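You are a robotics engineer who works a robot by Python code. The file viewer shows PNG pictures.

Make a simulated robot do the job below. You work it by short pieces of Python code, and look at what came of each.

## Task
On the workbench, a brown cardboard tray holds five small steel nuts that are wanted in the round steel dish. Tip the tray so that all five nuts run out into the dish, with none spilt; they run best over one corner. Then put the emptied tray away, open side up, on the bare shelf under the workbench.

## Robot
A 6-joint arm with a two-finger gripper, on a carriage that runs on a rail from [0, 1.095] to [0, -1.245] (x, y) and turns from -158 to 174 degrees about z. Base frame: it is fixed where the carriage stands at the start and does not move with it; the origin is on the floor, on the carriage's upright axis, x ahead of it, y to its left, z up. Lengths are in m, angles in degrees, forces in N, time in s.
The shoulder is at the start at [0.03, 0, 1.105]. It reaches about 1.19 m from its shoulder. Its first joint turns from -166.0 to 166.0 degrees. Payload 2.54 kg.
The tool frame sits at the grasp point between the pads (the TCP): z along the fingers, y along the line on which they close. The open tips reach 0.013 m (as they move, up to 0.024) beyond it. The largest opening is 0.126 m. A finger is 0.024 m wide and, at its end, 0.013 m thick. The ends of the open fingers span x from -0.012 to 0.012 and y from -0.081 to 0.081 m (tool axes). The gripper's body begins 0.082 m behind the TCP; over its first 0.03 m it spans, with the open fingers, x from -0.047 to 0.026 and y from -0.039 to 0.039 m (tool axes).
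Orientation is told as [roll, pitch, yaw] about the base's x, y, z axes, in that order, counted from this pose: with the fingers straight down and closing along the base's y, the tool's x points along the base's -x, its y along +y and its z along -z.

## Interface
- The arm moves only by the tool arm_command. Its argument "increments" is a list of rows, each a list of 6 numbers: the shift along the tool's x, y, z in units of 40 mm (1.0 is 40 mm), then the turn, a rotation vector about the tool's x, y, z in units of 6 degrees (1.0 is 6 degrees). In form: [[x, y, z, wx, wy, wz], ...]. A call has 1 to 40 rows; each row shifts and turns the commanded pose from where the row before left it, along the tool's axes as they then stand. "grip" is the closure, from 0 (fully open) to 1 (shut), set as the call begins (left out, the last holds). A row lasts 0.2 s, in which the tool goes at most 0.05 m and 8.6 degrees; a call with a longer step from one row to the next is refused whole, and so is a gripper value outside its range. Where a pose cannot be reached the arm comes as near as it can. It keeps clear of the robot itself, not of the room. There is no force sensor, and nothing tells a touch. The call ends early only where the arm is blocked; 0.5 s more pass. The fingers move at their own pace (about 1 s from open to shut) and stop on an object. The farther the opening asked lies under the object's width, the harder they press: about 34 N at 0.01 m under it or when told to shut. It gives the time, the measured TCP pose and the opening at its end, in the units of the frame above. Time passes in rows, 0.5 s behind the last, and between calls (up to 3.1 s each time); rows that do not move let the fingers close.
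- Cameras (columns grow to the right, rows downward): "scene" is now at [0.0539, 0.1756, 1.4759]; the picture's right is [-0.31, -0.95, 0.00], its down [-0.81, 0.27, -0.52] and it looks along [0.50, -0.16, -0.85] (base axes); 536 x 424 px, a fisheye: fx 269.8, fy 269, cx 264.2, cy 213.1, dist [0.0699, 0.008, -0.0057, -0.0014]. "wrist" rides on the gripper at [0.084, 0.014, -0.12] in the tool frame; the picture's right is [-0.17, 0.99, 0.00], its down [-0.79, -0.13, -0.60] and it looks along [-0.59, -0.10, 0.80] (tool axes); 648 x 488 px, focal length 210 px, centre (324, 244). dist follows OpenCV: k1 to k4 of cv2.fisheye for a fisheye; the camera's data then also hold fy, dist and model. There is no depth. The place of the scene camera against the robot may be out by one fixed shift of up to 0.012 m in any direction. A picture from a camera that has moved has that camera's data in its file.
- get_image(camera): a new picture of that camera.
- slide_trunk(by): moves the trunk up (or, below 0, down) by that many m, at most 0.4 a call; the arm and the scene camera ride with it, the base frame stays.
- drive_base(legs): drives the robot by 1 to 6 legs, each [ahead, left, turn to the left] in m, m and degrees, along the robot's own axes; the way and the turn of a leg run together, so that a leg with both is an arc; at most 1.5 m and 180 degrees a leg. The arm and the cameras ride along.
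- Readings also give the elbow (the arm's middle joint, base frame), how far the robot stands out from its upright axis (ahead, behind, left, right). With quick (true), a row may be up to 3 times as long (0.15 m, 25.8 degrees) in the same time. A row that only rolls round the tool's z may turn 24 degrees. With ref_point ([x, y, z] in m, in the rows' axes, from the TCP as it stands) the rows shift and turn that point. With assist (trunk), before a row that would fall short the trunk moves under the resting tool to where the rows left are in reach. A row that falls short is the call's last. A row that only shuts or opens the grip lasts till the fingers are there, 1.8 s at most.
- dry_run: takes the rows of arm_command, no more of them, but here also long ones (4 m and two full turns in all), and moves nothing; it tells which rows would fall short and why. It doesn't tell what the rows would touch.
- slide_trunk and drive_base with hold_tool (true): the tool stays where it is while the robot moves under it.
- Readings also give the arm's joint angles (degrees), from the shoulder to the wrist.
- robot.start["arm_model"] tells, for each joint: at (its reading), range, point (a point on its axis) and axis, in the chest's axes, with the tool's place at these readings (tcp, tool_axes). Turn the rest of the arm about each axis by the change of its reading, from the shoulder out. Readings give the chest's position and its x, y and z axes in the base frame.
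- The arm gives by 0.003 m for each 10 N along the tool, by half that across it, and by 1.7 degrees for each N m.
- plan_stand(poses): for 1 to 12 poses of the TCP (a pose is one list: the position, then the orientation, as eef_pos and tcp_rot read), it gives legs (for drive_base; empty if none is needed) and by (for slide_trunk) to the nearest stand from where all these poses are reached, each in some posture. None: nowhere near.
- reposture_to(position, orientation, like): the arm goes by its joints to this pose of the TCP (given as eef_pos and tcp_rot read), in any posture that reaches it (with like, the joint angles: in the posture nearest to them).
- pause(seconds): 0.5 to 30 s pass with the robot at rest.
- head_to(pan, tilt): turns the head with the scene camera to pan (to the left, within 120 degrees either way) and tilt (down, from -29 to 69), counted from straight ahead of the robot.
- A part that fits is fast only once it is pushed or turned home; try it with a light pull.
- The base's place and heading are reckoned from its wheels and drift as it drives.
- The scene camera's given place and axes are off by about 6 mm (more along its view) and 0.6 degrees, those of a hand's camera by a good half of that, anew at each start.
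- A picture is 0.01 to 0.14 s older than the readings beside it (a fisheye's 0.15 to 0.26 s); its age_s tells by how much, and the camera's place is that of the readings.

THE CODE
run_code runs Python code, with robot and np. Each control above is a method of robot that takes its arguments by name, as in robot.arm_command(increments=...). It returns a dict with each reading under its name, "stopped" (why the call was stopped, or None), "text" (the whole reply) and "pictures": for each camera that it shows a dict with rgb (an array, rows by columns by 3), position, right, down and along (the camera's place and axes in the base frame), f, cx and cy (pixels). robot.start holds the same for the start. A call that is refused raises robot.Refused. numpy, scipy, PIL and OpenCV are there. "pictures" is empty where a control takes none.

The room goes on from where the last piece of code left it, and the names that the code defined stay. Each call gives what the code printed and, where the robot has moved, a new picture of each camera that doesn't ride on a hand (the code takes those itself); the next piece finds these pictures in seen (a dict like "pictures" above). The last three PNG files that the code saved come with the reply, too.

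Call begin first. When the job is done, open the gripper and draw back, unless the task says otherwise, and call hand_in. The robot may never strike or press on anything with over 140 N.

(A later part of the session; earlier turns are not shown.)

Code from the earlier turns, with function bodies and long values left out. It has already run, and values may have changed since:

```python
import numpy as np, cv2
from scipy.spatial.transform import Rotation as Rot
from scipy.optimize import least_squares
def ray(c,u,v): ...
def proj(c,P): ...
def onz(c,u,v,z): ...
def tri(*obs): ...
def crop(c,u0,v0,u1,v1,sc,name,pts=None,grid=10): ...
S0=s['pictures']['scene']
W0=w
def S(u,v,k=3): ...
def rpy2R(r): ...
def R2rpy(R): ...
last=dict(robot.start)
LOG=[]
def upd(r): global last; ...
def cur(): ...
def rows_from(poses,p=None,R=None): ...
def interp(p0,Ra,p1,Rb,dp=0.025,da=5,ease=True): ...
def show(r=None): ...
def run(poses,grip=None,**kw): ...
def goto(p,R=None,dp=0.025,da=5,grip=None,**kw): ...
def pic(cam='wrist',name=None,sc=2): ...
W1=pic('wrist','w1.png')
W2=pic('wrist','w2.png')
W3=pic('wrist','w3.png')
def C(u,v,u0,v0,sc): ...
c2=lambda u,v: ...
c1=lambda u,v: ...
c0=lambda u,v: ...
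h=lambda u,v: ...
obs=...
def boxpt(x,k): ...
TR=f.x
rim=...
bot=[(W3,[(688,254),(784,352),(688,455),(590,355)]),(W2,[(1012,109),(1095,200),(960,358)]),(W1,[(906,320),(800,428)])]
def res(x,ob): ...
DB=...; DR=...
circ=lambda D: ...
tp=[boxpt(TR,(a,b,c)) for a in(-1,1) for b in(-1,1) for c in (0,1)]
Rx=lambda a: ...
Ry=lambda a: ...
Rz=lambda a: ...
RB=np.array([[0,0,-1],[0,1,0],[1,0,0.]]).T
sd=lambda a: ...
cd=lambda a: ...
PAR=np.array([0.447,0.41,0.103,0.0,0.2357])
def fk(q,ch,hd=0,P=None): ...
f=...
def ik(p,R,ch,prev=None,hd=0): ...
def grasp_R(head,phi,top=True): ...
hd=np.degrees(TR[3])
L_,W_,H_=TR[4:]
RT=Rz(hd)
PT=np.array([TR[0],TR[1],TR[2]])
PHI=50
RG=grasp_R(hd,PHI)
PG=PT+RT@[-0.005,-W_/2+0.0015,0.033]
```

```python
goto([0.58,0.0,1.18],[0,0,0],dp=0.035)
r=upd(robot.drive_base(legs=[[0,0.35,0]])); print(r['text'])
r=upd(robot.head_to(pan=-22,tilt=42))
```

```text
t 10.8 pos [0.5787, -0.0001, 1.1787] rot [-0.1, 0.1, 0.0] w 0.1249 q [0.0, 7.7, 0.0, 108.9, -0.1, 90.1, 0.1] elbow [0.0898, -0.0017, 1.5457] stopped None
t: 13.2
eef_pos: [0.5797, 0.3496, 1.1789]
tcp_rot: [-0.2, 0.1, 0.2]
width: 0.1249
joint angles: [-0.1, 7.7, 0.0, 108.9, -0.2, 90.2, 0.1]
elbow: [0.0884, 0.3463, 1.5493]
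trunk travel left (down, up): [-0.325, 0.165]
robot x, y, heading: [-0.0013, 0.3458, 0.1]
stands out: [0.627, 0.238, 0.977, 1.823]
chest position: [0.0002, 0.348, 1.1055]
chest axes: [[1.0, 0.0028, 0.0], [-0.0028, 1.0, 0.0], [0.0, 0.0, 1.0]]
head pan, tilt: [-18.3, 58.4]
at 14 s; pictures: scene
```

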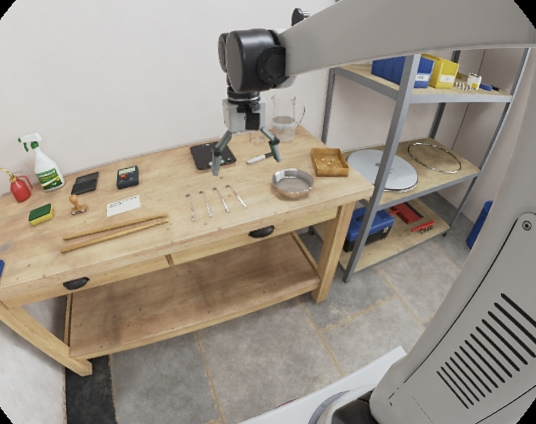

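```python
S1=seen['scene']
def base():
    ax=np.array(last['chest axes']); return np.array(last['chest position']),np.degrees(np.arctan2(ax[0][1],ax[0][0]))
def jmove(p,R,n=None,prevq=None,dq=6,do=True,**kw):
    ch,hb=base(); q0=np.array(last['joint angles'],float)
    q1=ik(np.array(p),R,ch,prev=q0 if prevq is None else np.array(prevq,float),hd=hb)
    n=n or int(np.ceil(np.max(np.abs(q1-q0)*[2.5,2.5,1,2.5,1,1,1])/dq))
    w=np.array([0.33,0.67]+[1]*max(n-1,0)+[0.67,0.33]); ts=np.cumsum(w)/w.sum()
    poses=[fk(q0+(q1-q0)*t,ch,hb)[:2] for t in ts]
    print('to q',q1)
    if do: return run(poses,**kw)
    return poses
p,R=cur()
r=upd(robot.arm_command(increments=[[0,0,0,0,0,2.5]]*10,grip=0.6)); show()
poses=jmove(PG+[-0.03,0.012,0.14],RG,do=False)
for p,R in poses[::3]: print(p,R[:,2])
print(robot.dry_run(increments=rows_from(poses))['text'])
```

```text
t 17.0 pos [0.5782, 0.3497, 1.1778] rot [0.1, -0.4, -149.6] w 0.0491 q [-0.1, 7.8, 0.0, 108.9, -0.3, 90.4, 150.0] elbow [0.0886, 0.3478, 1.5481] stopped None
to q [ 34.7572  41.619    0.     121.6387  15.5613  41.8549 159.5004]
[0.5896 0.3448 1.1755] [ 0.0105  0.0004 -0.9999]
[0.6581 0.2911 1.1556] [ 0.1554  0.0293 -0.9874]
[0.725  0.214  1.1347] [ 0.3189  0.0236 -0.9475]
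[0.7768 0.1207 1.115 ] [ 0.4713 -0.0237 -0.8817]
[0.809  0.0142 1.0963] [ 0.5999 -0.1103 -0.7924]
[ 0.8182 -0.1013  1.078 ] [ 0.6933 -0.2299 -0.683 ]
every row is in reach
at 17 s; pictures: scene
```

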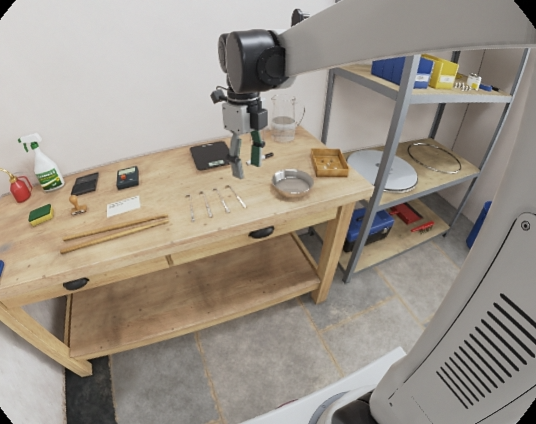

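```python
run(poses)
goto(PG+[-0.03,0.012,0.14],RG)
W4=pic('wrist','w.png')
tp=[boxpt(TR,(a,b,c)) for a in(-1,1) for b in(-1,1) for c in (0,1)]
crop(W4,200,40,480,320,4,'a.png',pts=tp+circ(DR))
```

```text
t 21.2 pos [0.8154, -0.1415, 1.0718] rot [-0.3, 49.9, 158.7] w 0.0491 q [34.8, 41.7, 0.0, 121.4, 15.7, 41.9, 159.5] elbow [0.2739, 0.1818, 1.4371] stopped None
t 21.4 pos [0.8154, -0.1415, 1.0718] rot [-0.2, 49.9, 158.7] w 0.0491 q [34.8, 41.7, 0.0, 121.4, 15.7, 41.9, 159.6] elbow [0.2739, 0.1818, 1.4371] stopped None
at 21 s; pictures: scene, w.png, a.png
```

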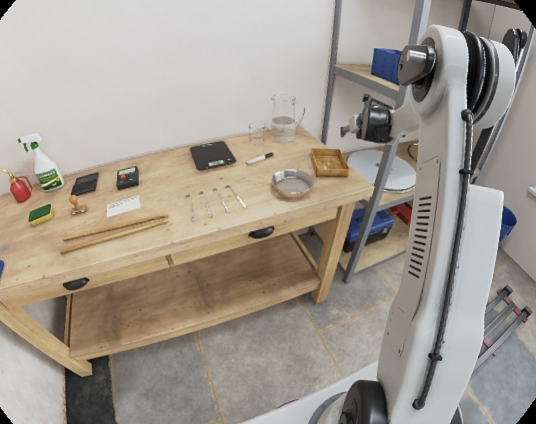

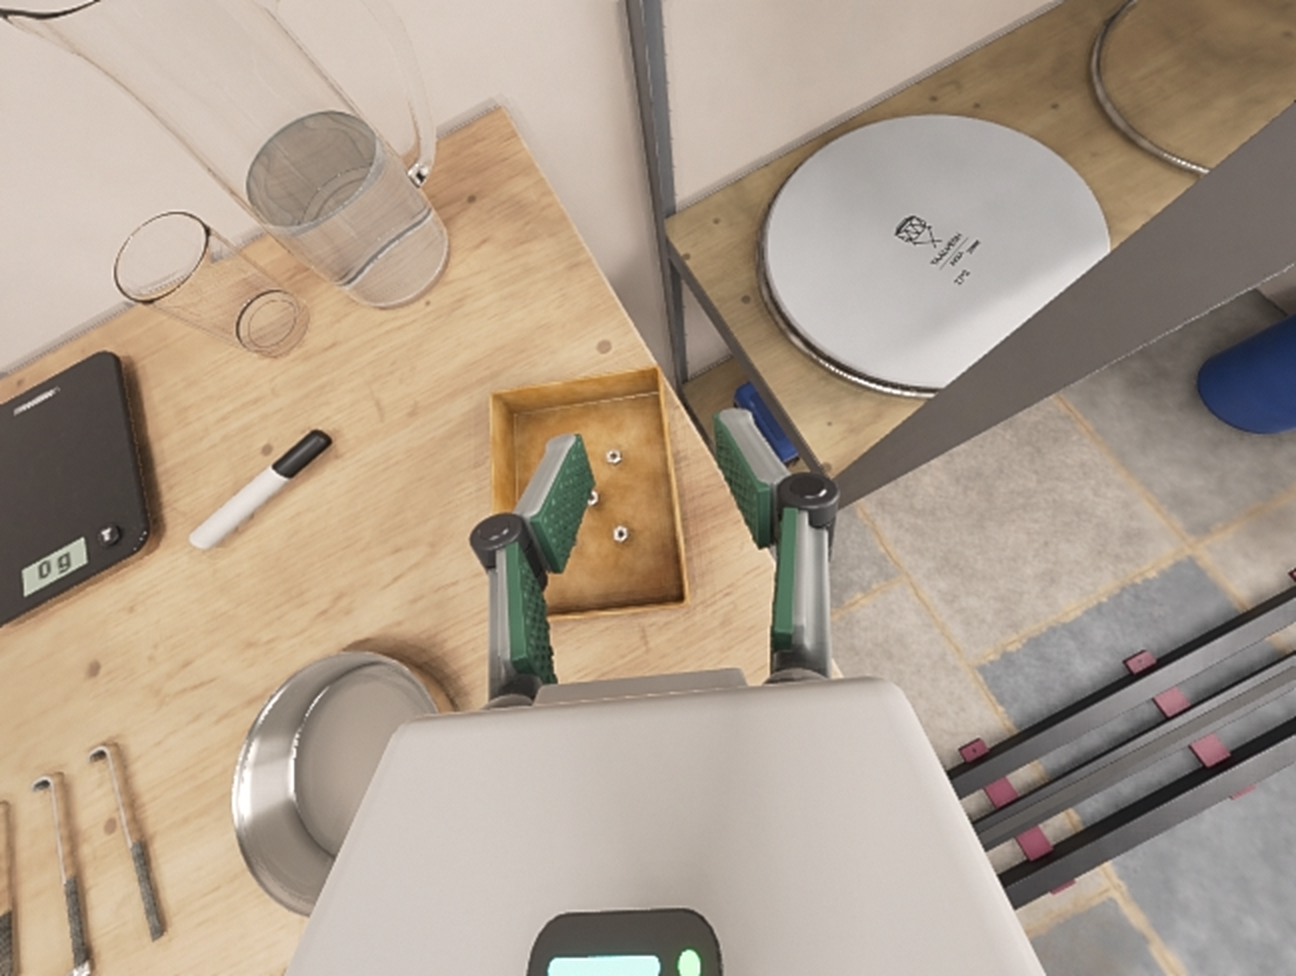

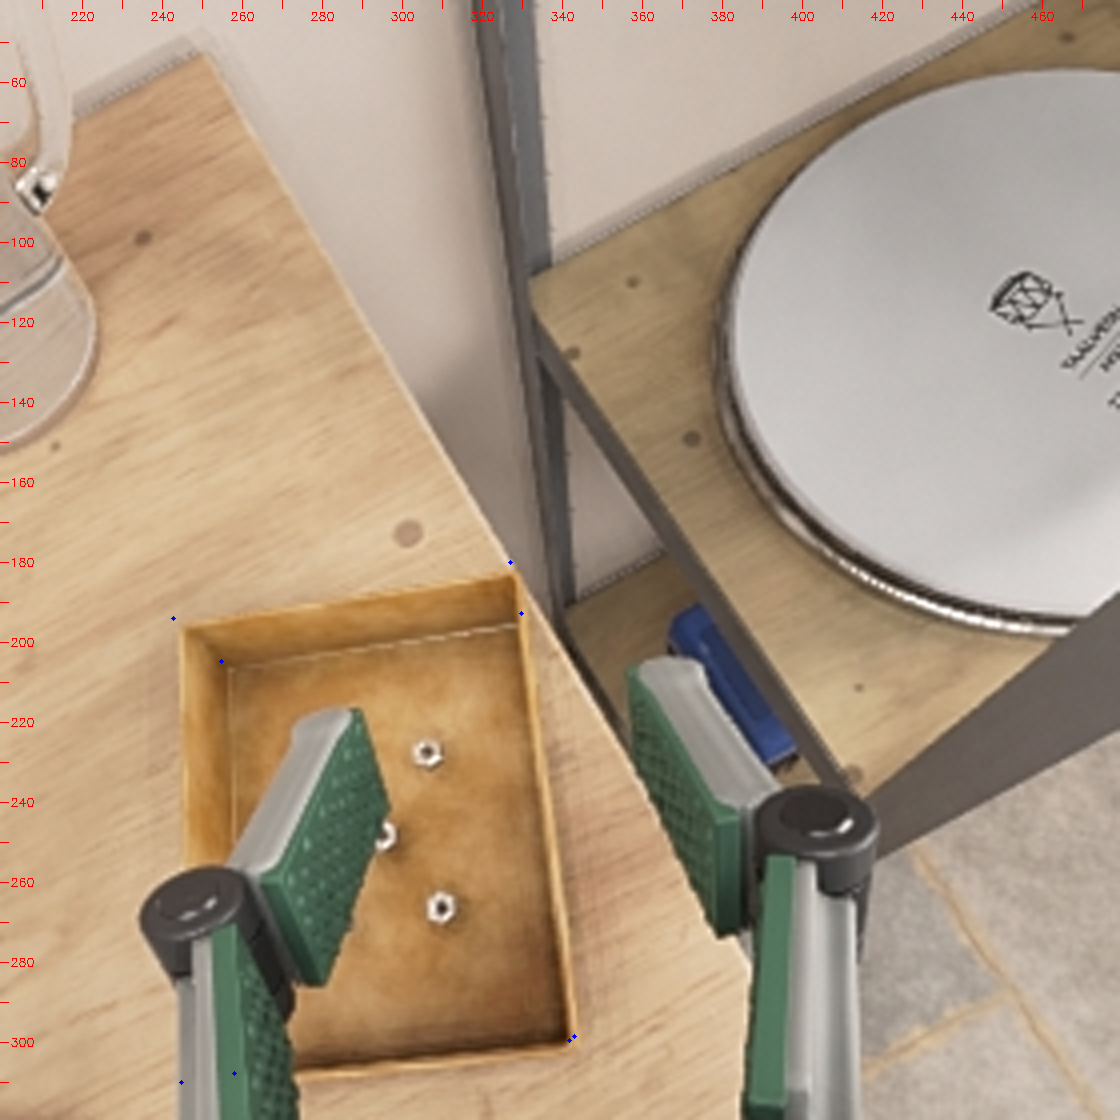

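```python
goto(PG+[-0.002,0,0.045],RG,dp=0.02,grip=0.76)
W5=pic('wrist','w.png')
crop(W5,170,110,450,390,4,'a.png',pts=tp+circ(DR))
```

```text
t 23.5 pos [0.8433, -0.1511, 0.9776] rot [0.5, 50.2, 159.3] w 0.0295 q [34.1, 51.7, 0.0, 127.6, 14.5, 41.5, 160.5] elbow [0.3208, 0.1536, 1.3826] stopped None
at 24 s; pictures: scene, w.png, a.png
```

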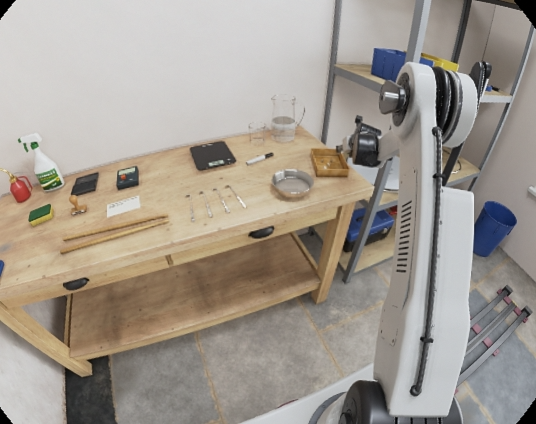

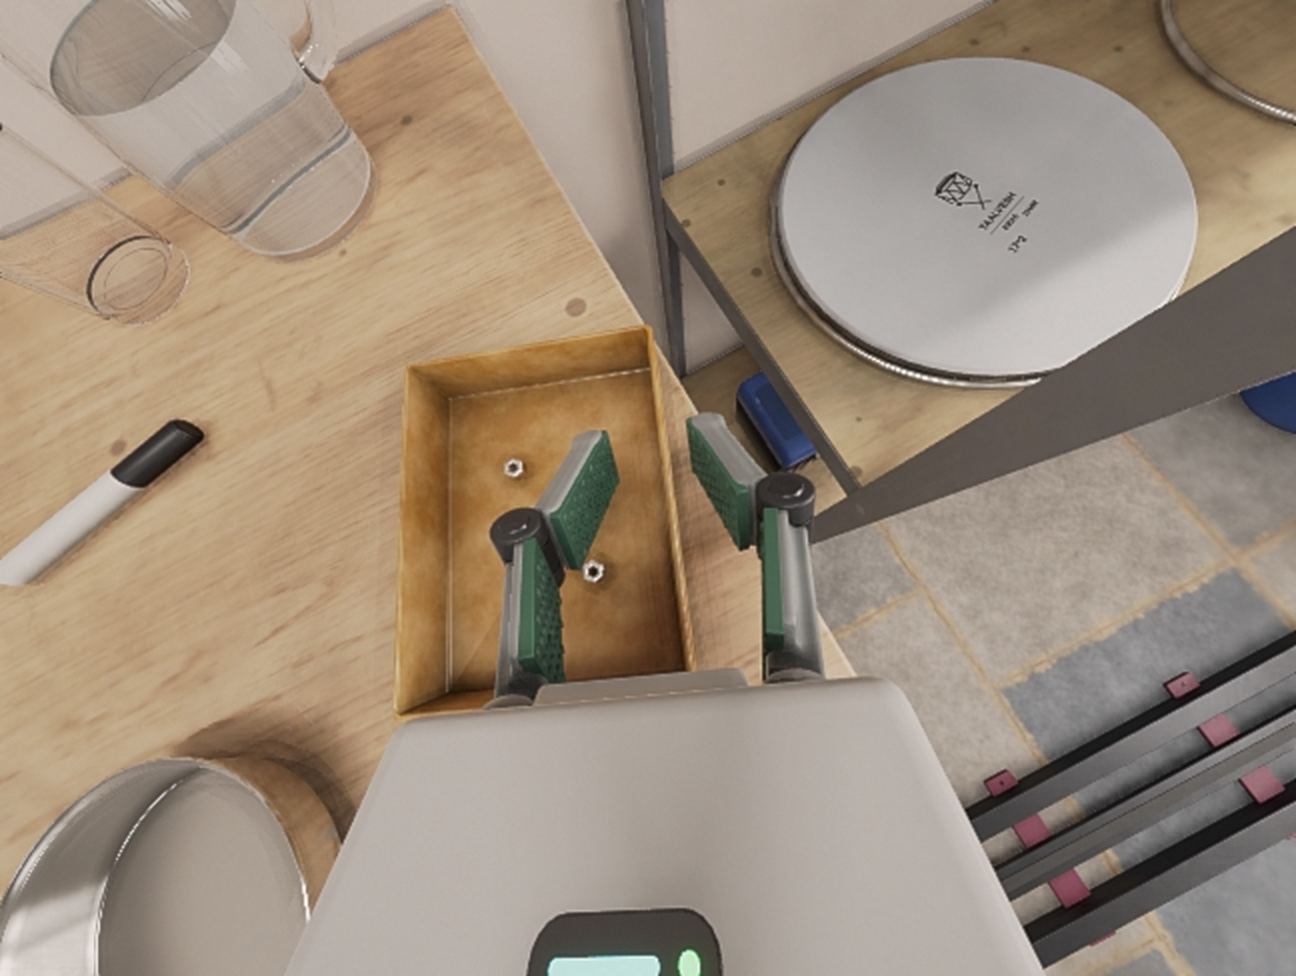

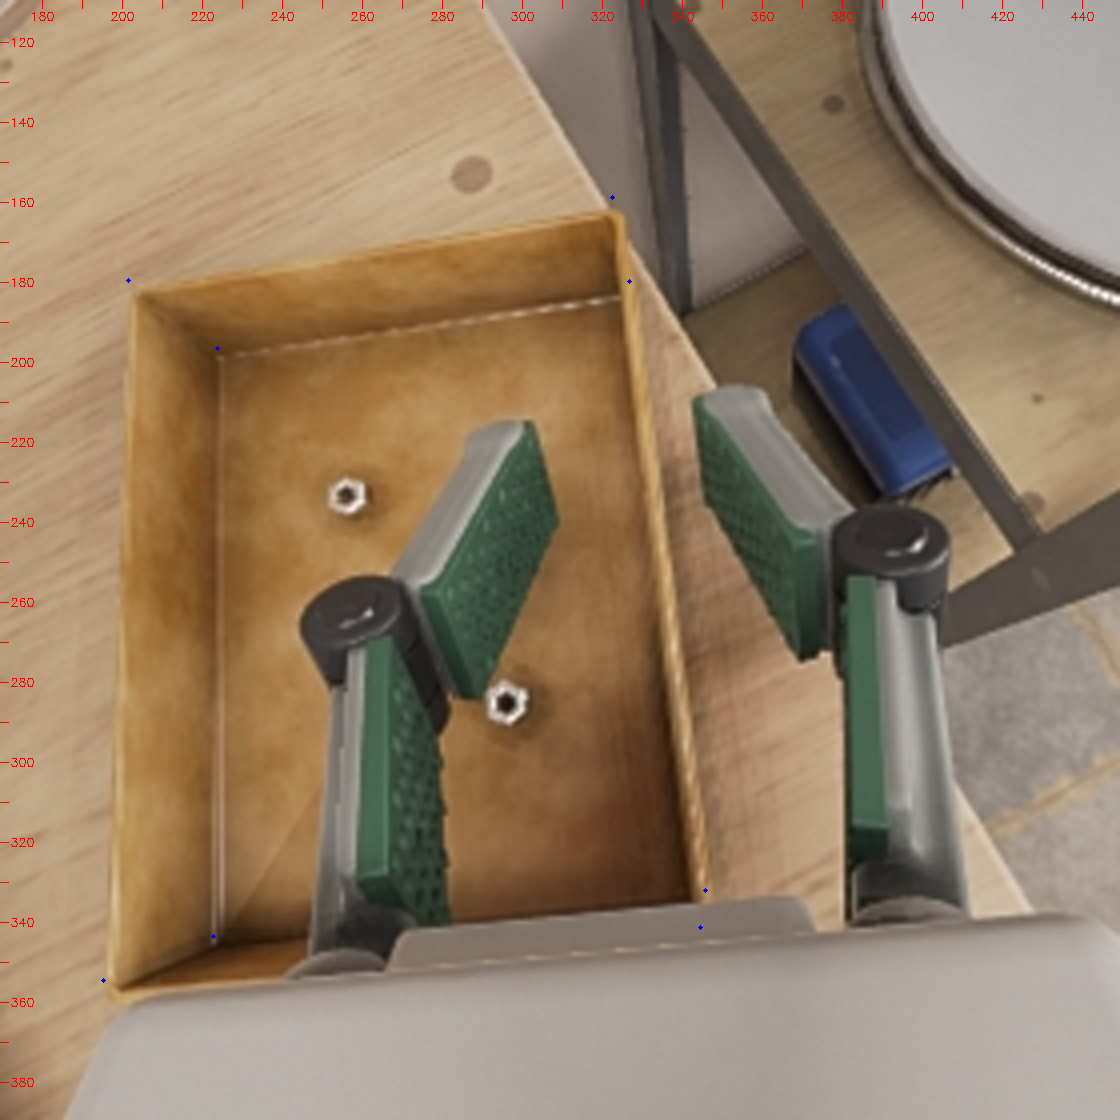

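```python
PG2=PG+RT@[0,-0.001,0.0]
goto(PG2+[0,0,0.015],RG,dp=0.012)
goto(PG2,RG,dp=0.006)
W6=pic('wrist')
crop(W6,130,90,450,400,4,'a.png',pts=tp)
```

```text
t 25.1 pos [0.8454, -0.1553, 0.949] rot [-0.3, 50.2, 158.6] w 0.0295 q [34.3, 54.6, 0.0, 129.8, 15.3, 41.6, 160.2] elbow [0.3302, 0.1421, 1.363] stopped None
t 26.7 pos [0.8454, -0.1537, 0.931] rot [-0.3, 50.1, 158.6] w 0.0295 q [34.3, 56.0, 0.0, 131.3, 15.2, 41.6, 160.3] elbow [0.3355, 0.139, 1.3567] stopped None
at 27 s; pictures: scene, a.png
```

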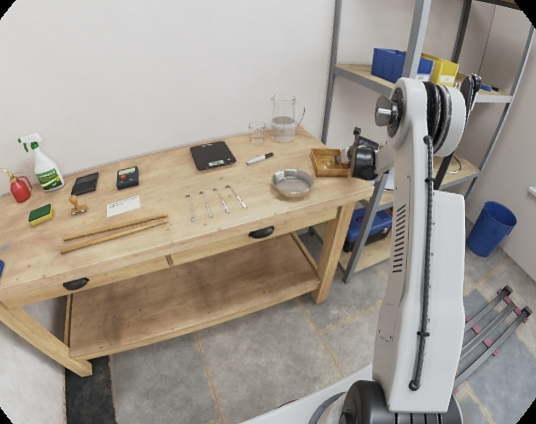

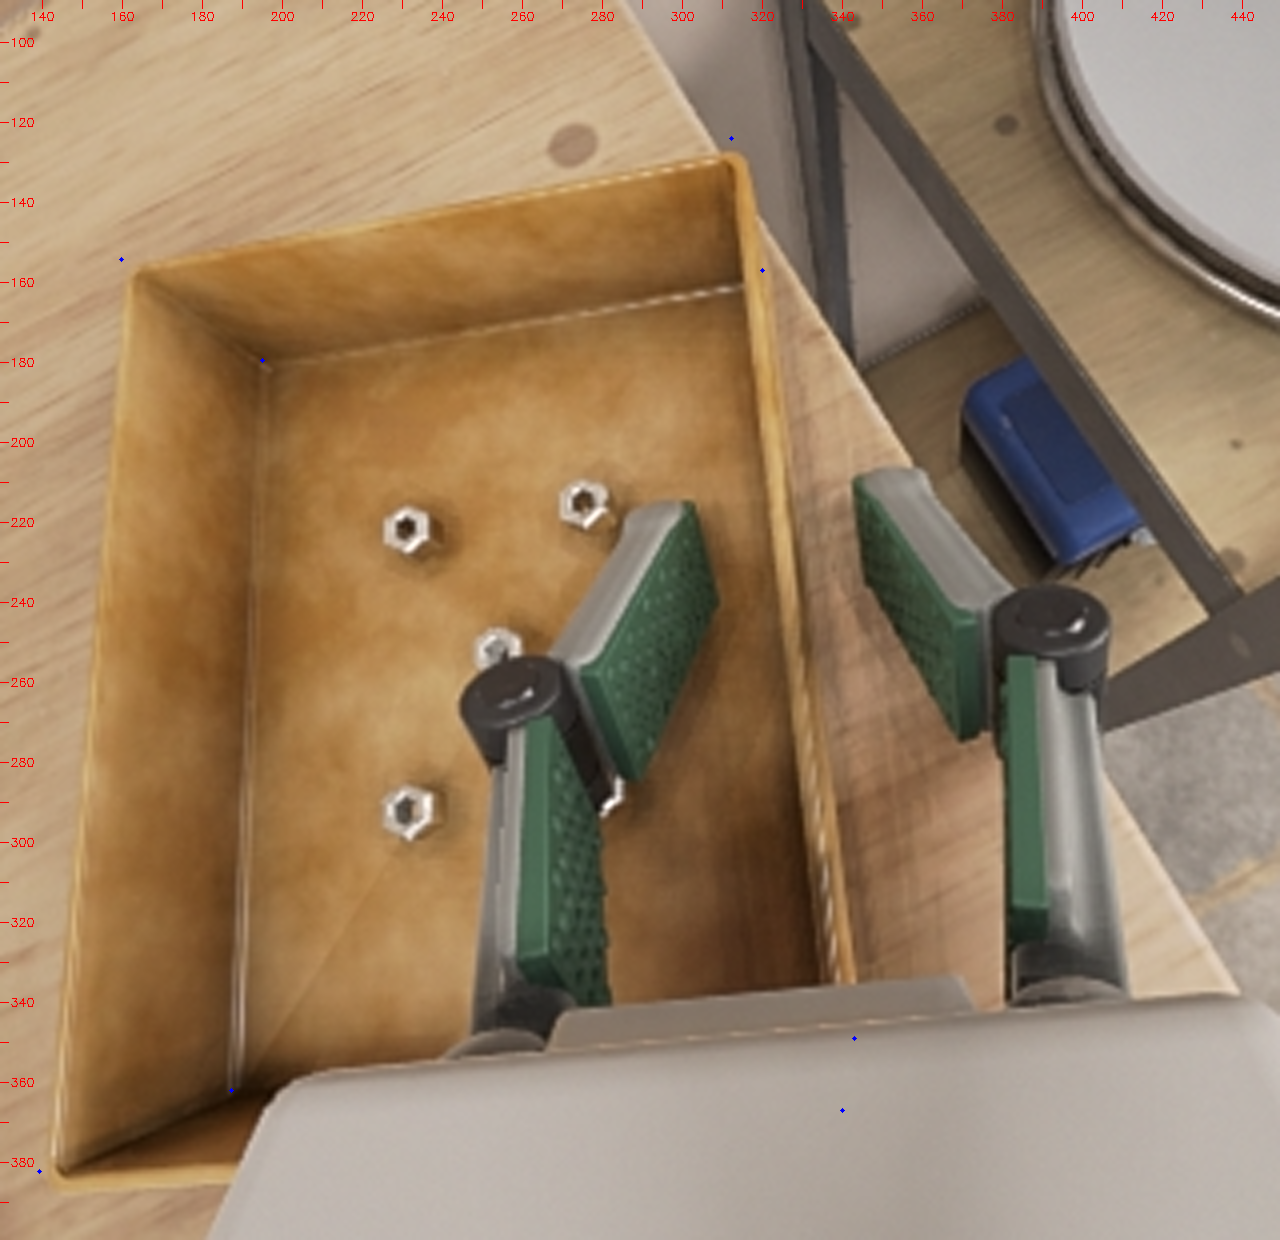

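```python
r=upd(robot.arm_command(increments=[[0]*6]*3,grip=0.9)); show()
r=upd(robot.arm_command(increments=[[0]*6]*4,grip=1.0)); show()
PGR,RGR=cur()
W7=pic('wrist')
goto(PGR+[0,0,0.025],RGR,dp=0.008)
W8=pic('wrist')
crop(W7,130,90,450,400,3,'a.png');crop(W8,130,90,450,400,3,'b.png')
```

```text
t 27.7 pos [0.8454, -0.1537, 0.931] rot [-0.3, 50.1, 158.6] w 0.0111 q [34.3, 56.0, 0.0, 131.3, 15.2, 41.6, 160.3] elbow [0.3355, 0.139, 1.3567] stopped None
t 29.1 pos [0.8454, -0.1537, 0.931] rot [-0.3, 50.1, 158.6] w 0.0018 q [34.3, 56.0, 0.0, 131.3, 15.2, 41.6, 160.3] elbow [0.3355, 0.139, 1.3567] stopped None
t 31.0 pos [0.8453, -0.1523, 0.956] rot [-0.3, 50.1, 158.6] w 0.0055 q [34.2, 53.9, 0.0, 129.3, 15.1, 41.6, 160.4] elbow [0.331, 0.1453, 1.3689] stopped None
at 31 s; pictures: scene, a.png, b.png
```

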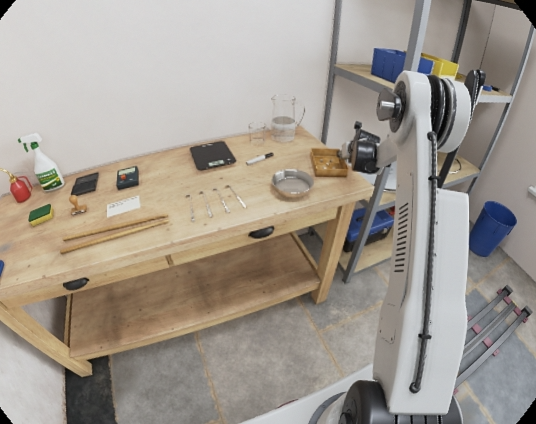

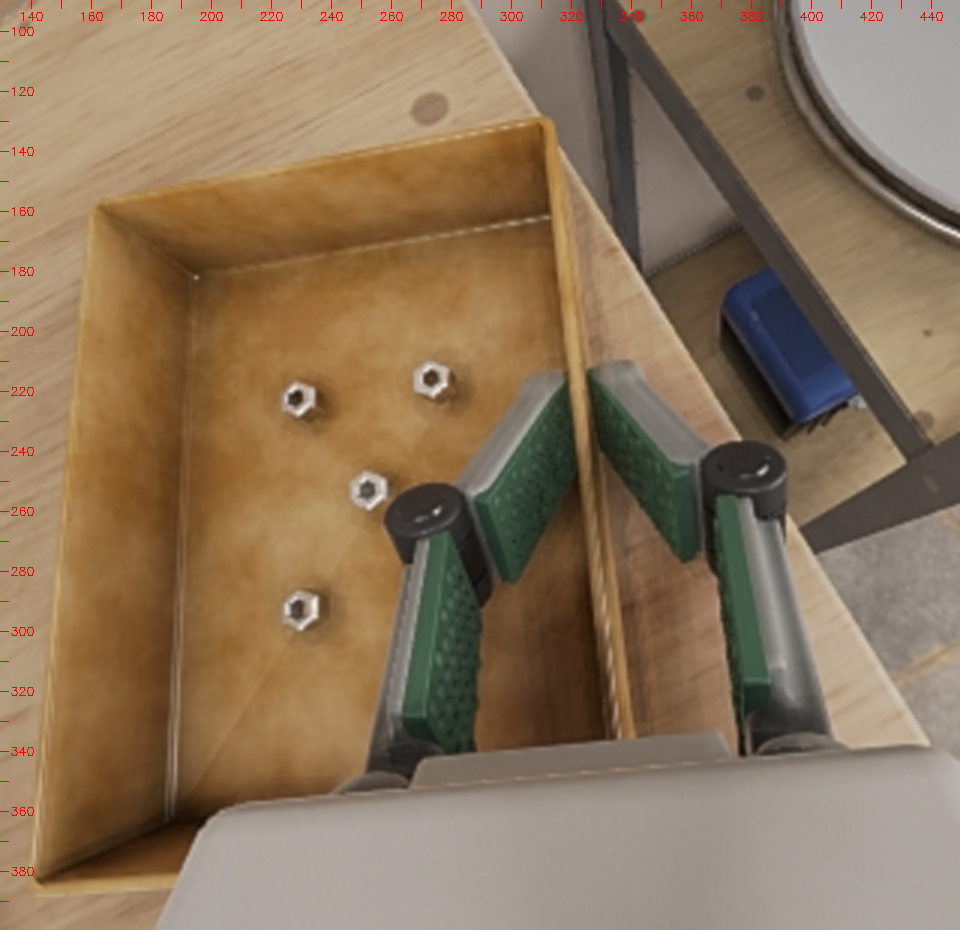

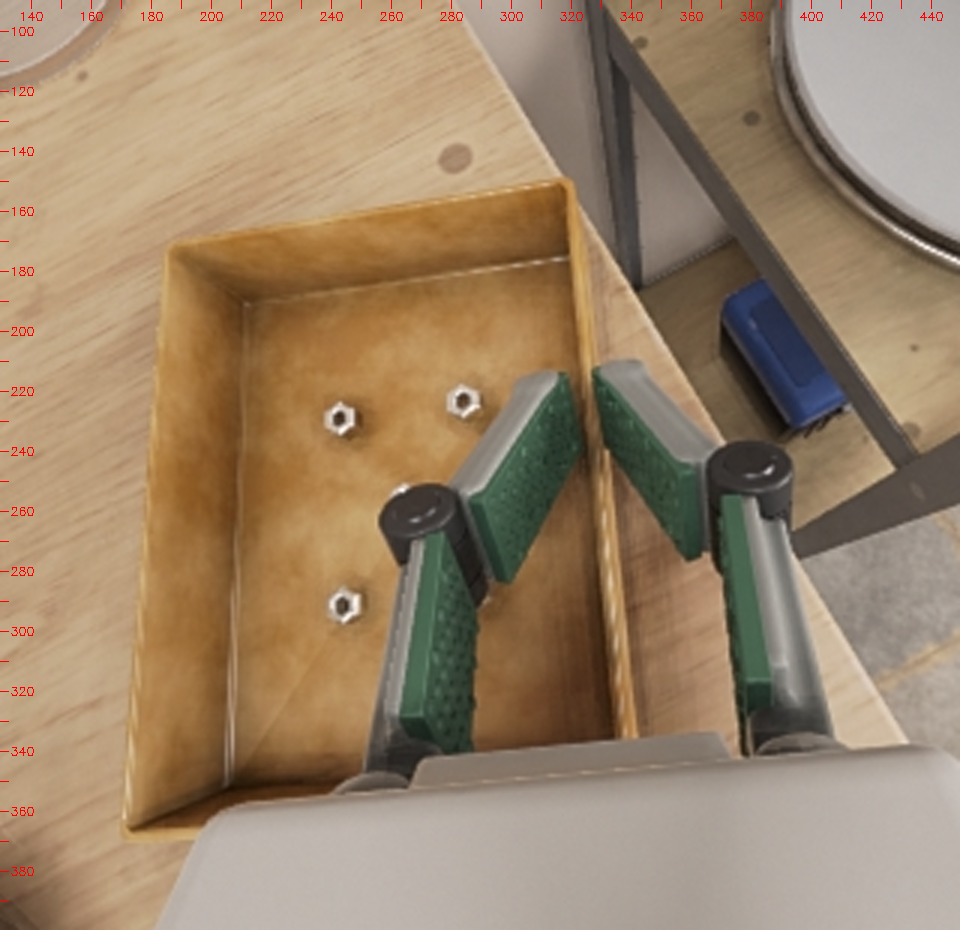

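```python
def trayloc(k): return np.array([k[0]*L_/2,k[1]*W_/2,k[2]*H_]) if k[2] in(0,1) else np.array([k[0]*(L_/2-.003),k[1]*(W_/2-.003),0.003])
def fit_tray(ob,p0,Rt0):
    def rs(x):
        R=Rot.from_rotvec(x[3:]).as_matrix()@Rt0
        return np.concatenate([proj(c,x[:3]+R@trayloc(k))-np.array(q) for c,k,q in ob])
    f=least_squares(rs,[*p0,0,0,0]); R=Rot.from_rotvec(f.x[3:]).as_matrix()@Rt0
    print('tray',f.x[:3],'rpy',Rot.from_matrix(R).as_euler('xyz',degrees=True),'res',np.abs(f.fun).max().round(2))
    return f.x[:3],R
c=lambda u,v:C(u,v,130,90,3)
T7=fit_tray([(W7,(1,1,1),c(91,203)),(W7,(1,-1,1),c(553,116)),(W7,(-1,1,1),c(30,893)),(W7,(1,1,2),c(195,277)),(W7,(1,-1,2),c(551,216)),(W7,(-1,1,2),c(172,820))],PT,RT)
T8=fit_tray([(W8,(1,1,1),c(166,244)),(W8,(1,-1,1),c(574,177)),(W8,(-1,1,1),c(121,840)),(W8,(1,1,2),c(246,304)),(W8,(1,-1,2),c(570,258)),(W8,(-1,1,2),c(231,790))],PT,RT)
for T in (T7,T8):
    print(np.array([T[0]+T[1]@trayloc((a,b,0)) for a in(-1,1) for b in (-1,1)]))
crop(W7,250,190,410,300,7,'a.png');crop(W8,250,190,410,300,7,'b.png')
crop(seen['scene'],290,115,390,200,10,'c.png')
```

```text
tray [ 0.8723 -0.0962  0.8977] rpy [  2.9149   1.6899 -19.2333] res 1.98
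tray [ 0.8734 -0.0965  0.8985] rpy [  3.2419   2.0617 -20.1606] res 1.31
[[ 0.7723 -0.1289  0.8969]
 [ 0.8145 -0.0084  0.9034]
 [ 0.9301 -0.1839  0.892 ]
 [ 0.9723 -0.0634  0.8985]]
[[ 0.7729 -0.1276  0.8979]
 [ 0.8171 -0.0078  0.9051]
 [ 0.9297 -0.1852  0.8918]
 [ 0.9739 -0.0654  0.8991]]
at 31 s; pictures: a.png, b.png, c.png
```

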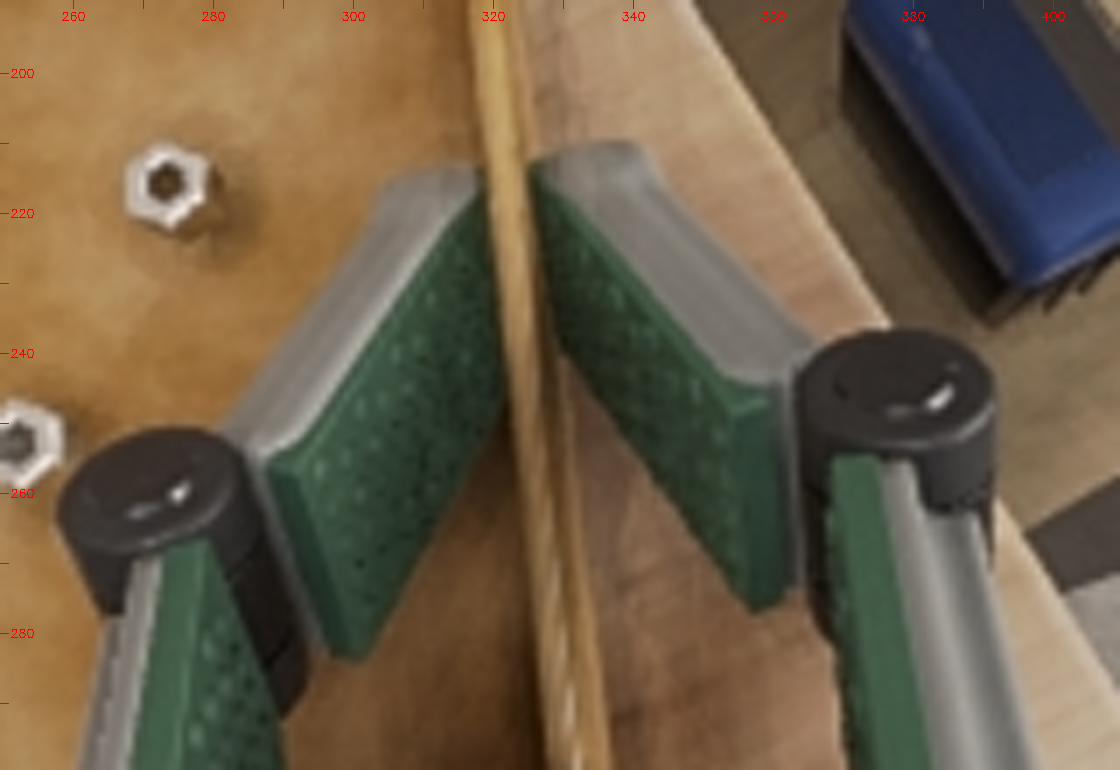

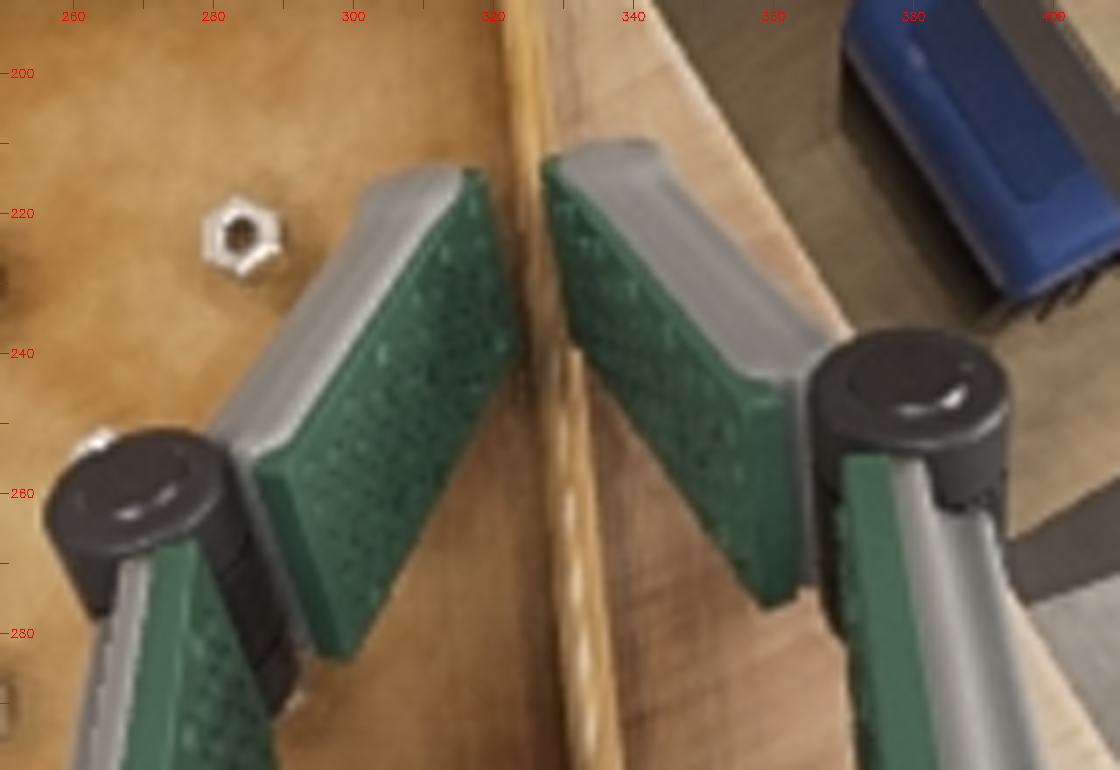

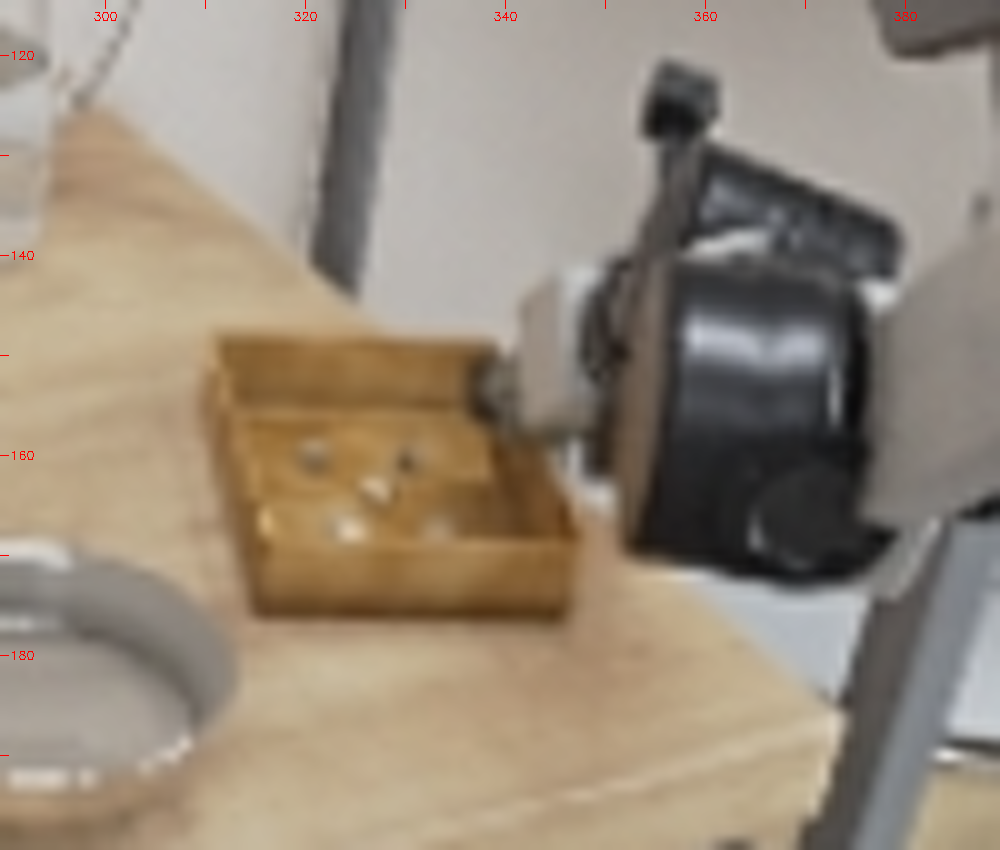

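```python
print(last['text'])
r=upd(robot.pause(seconds=1.5)); print(r['text'])
W9=pic('wrist'); crop(W9,250,190,410,300,7,'a.png')
p,R=cur()
def onx(c,u,v,x,p,R):
    o,d=ray(c,u,v); o=R.T@(o-p); d=R.T@d; return o+d*(x-o[0])/d[0]
c=lambda u,v:C(u,v,250,190,7)
for nm,q,x in [('L tip top',(486,172),.012),('L base top',(290,468),.012),('L tip bot',(520,345),-.012),('L base bot',(355,655),-.012),('R tip top',(543,160),.012),('R base top',(742,402),.012),('R tip bot',(573,340),-.012),('R base bot',(762,605),-.012)]:
    print(nm,onx(W8,*c(*q),x,p,R))
```

```text
t: 31.0
eef_pos: [0.8453, -0.1523, 0.956]
tcp_rot: [-0.3, 50.1, 158.6]
width: 0.0055
joint angles: [34.2, 53.9, 0.0, 129.3, 15.1, 41.6, 160.4]
elbow: [0.331, 0.1453, 1.3689]
joints allow a turn about the tool's z of: [10.0, -330.0]
trunk travel left (down, up): [-0.325, 0.165]
robot x, y, heading: [-0.0021, 0.3448, 0.4]
stands out: [0.874, 0.238, 0.977, 1.824]
chest position: [0.0008, 0.349, 1.105]
chest axes: [[1.0, 0.0029, 0.0], [-0.0029, 1.0, 0.0], [0.0, 0.0, 1.0]]
head pan, tilt: [-22.1, 42.0]
t: 32.6
eef_pos: [0.8454, -0.1523, 0.9561]
tcp_rot: [-0.4, 50.1, 158.5]
width: 0.0014
joint angles: [34.2, 53.9, 0.0, 129.3, 15.2, 41.6, 160.4]
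elbow: [0.331, 0.1453, 1.3689]
trunk travel left (down, up): [-0.325, 0.165]
robot x, y, heading: [-0.0021, 0.3448, 0.4]
stands out: [0.873, 0.238, 0.977, 1.824]
chest position: [0.0008, 0.349, 1.105]
chest axes: [[1.0, 0.0029, 0.0], [-0.0029, 1.0, 0.0], [0.0, 0.0, 1.0]]
head pan, tilt: [-22.1, 42.0]
L tip top [ 0.012  -0.0022  0.016 ]
L base top [ 0.012  -0.0173 -0.0285]
L tip bot [-0.012  -0.0027  0.0186]
L base bot [-0.012  -0.0178 -0.0266]
R tip top [0.012  0.0037 0.0168]
R base top [ 0.012   0.019  -0.0275]
R tip bot [-0.012   0.0034  0.0182]
R base bot [-0.012   0.0191 -0.0262]
at 33 s; pictures: scene, a.png
```

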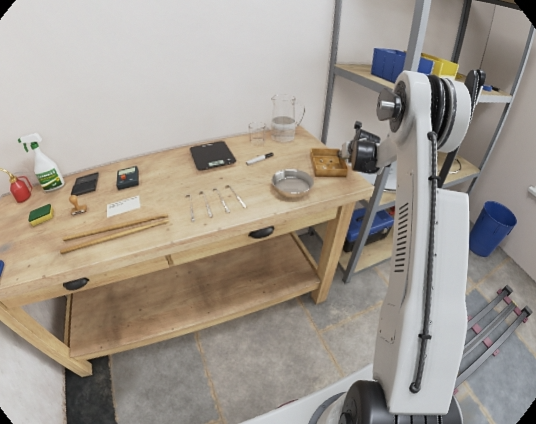

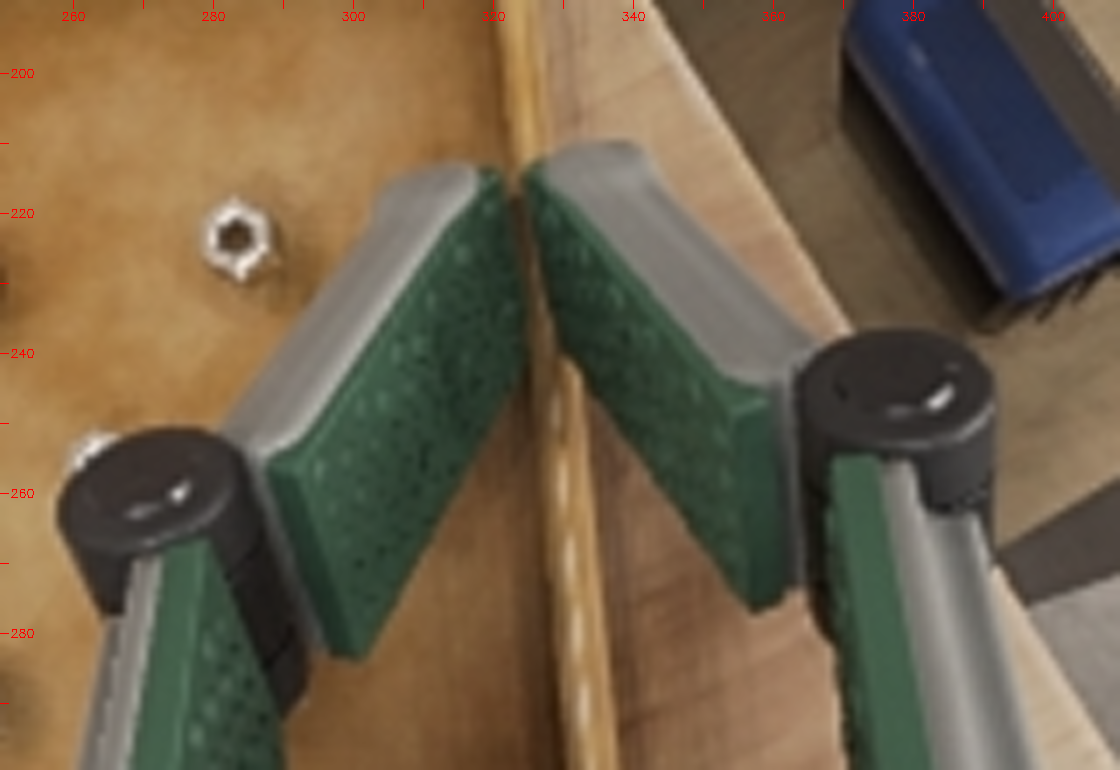

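```python
r=upd(robot.arm_command(increments=[[0]*6]*2,grip=0.78)); show()
goto(PG2+RT@[0,0.0005,-0.002],RG,dp=0.008)
r=upd(robot.arm_command(increments=[[0]*6],grip=1.0)); print('close',r['t'],r['width'])
for i in range(8):
    r=upd(robot.pause(seconds=0.5)); print('pause',r['t'],r['width'])
for i in range(5):
    r=upd(robot.arm_command(increments=[[0]*6])); print('zero row, no grip',r['t'],r['width'])
for i in range(5):
    r=upd(robot.pause(seconds=0.5)); print('pause',r['t'],r['width'])
```

```text
t 33.3 pos [0.8454, -0.1522, 0.9562] rot [0.4, 50.1, 159.1] w 0.0267 q [34.1, 53.9, 0.0, 129.3, 14.6, 41.5, 160.5] elbow [0.3306, 0.1492, 1.37] stopped None
t 35.2 pos [0.8453, -0.1545, 0.9296] rot [-0.3, 49.7, 158.5] w 0.0262 q [34.3, 56.3, 0.0, 131.0, 15.0, 42.1, 160.4] elbow [0.3363, 0.1375, 1.3506] stopped None
close 36.0 0.0014
pause 36.5 0.0014
pause 37.0 0.0014
pause 37.5 0.0014
pause 38.0 0.0014
pause 38.6 0.0014
pause 39.1 0.0014
pause 39.6 0.0014
pause 40.1 0.0014
zero row, no grip 40.3 0.0014
zero row, no grip 40.6 0.0014
zero row, no grip 40.9 0.0014
zero row, no grip 41.2 0.0014
zero row, no grip 41.5 0.0014
pause 42.0 0.0014
pause 42.5 0.0014
pause 43.0 0.0014
pause 43.5 0.0014
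pause 44.1 0.0014
at 44 s; pictures: scene
```

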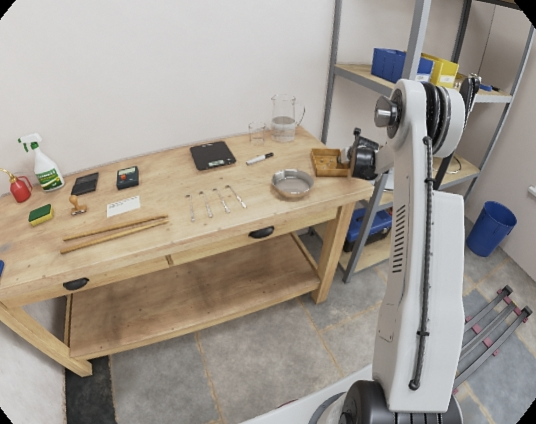

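```python
PGR,RGR=cur()
W10=pic('wrist')
goto(PGR+[0,0,0.012],RGR,dp=0.004)
W11=pic('wrist')
for i in range(3):
    r=upd(robot.pause(seconds=0.5)); print('pause',r['t'],r['width'])
W12=pic('wrist')
crop(W10,130,90,450,400,3,'a.png');crop(W11,130,90,450,400,3,'b.png');crop(W12,130,90,450,400,3,'c.png')
```

```text
t 45.8 pos [0.8453, -0.1545, 0.9411] rot [-0.2, 49.6, 158.7] w 0.0014 q [34.3, 55.2, 0.0, 130.2, 14.9, 42.1, 160.5] elbow [0.3358, 0.1409, 1.3569] stopped None
pause 46.3 0.0014
pause 46.8 0.0014
pause 47.3 0.0014
at 47 s; pictures: scene, a.png, b.png, c.png
```

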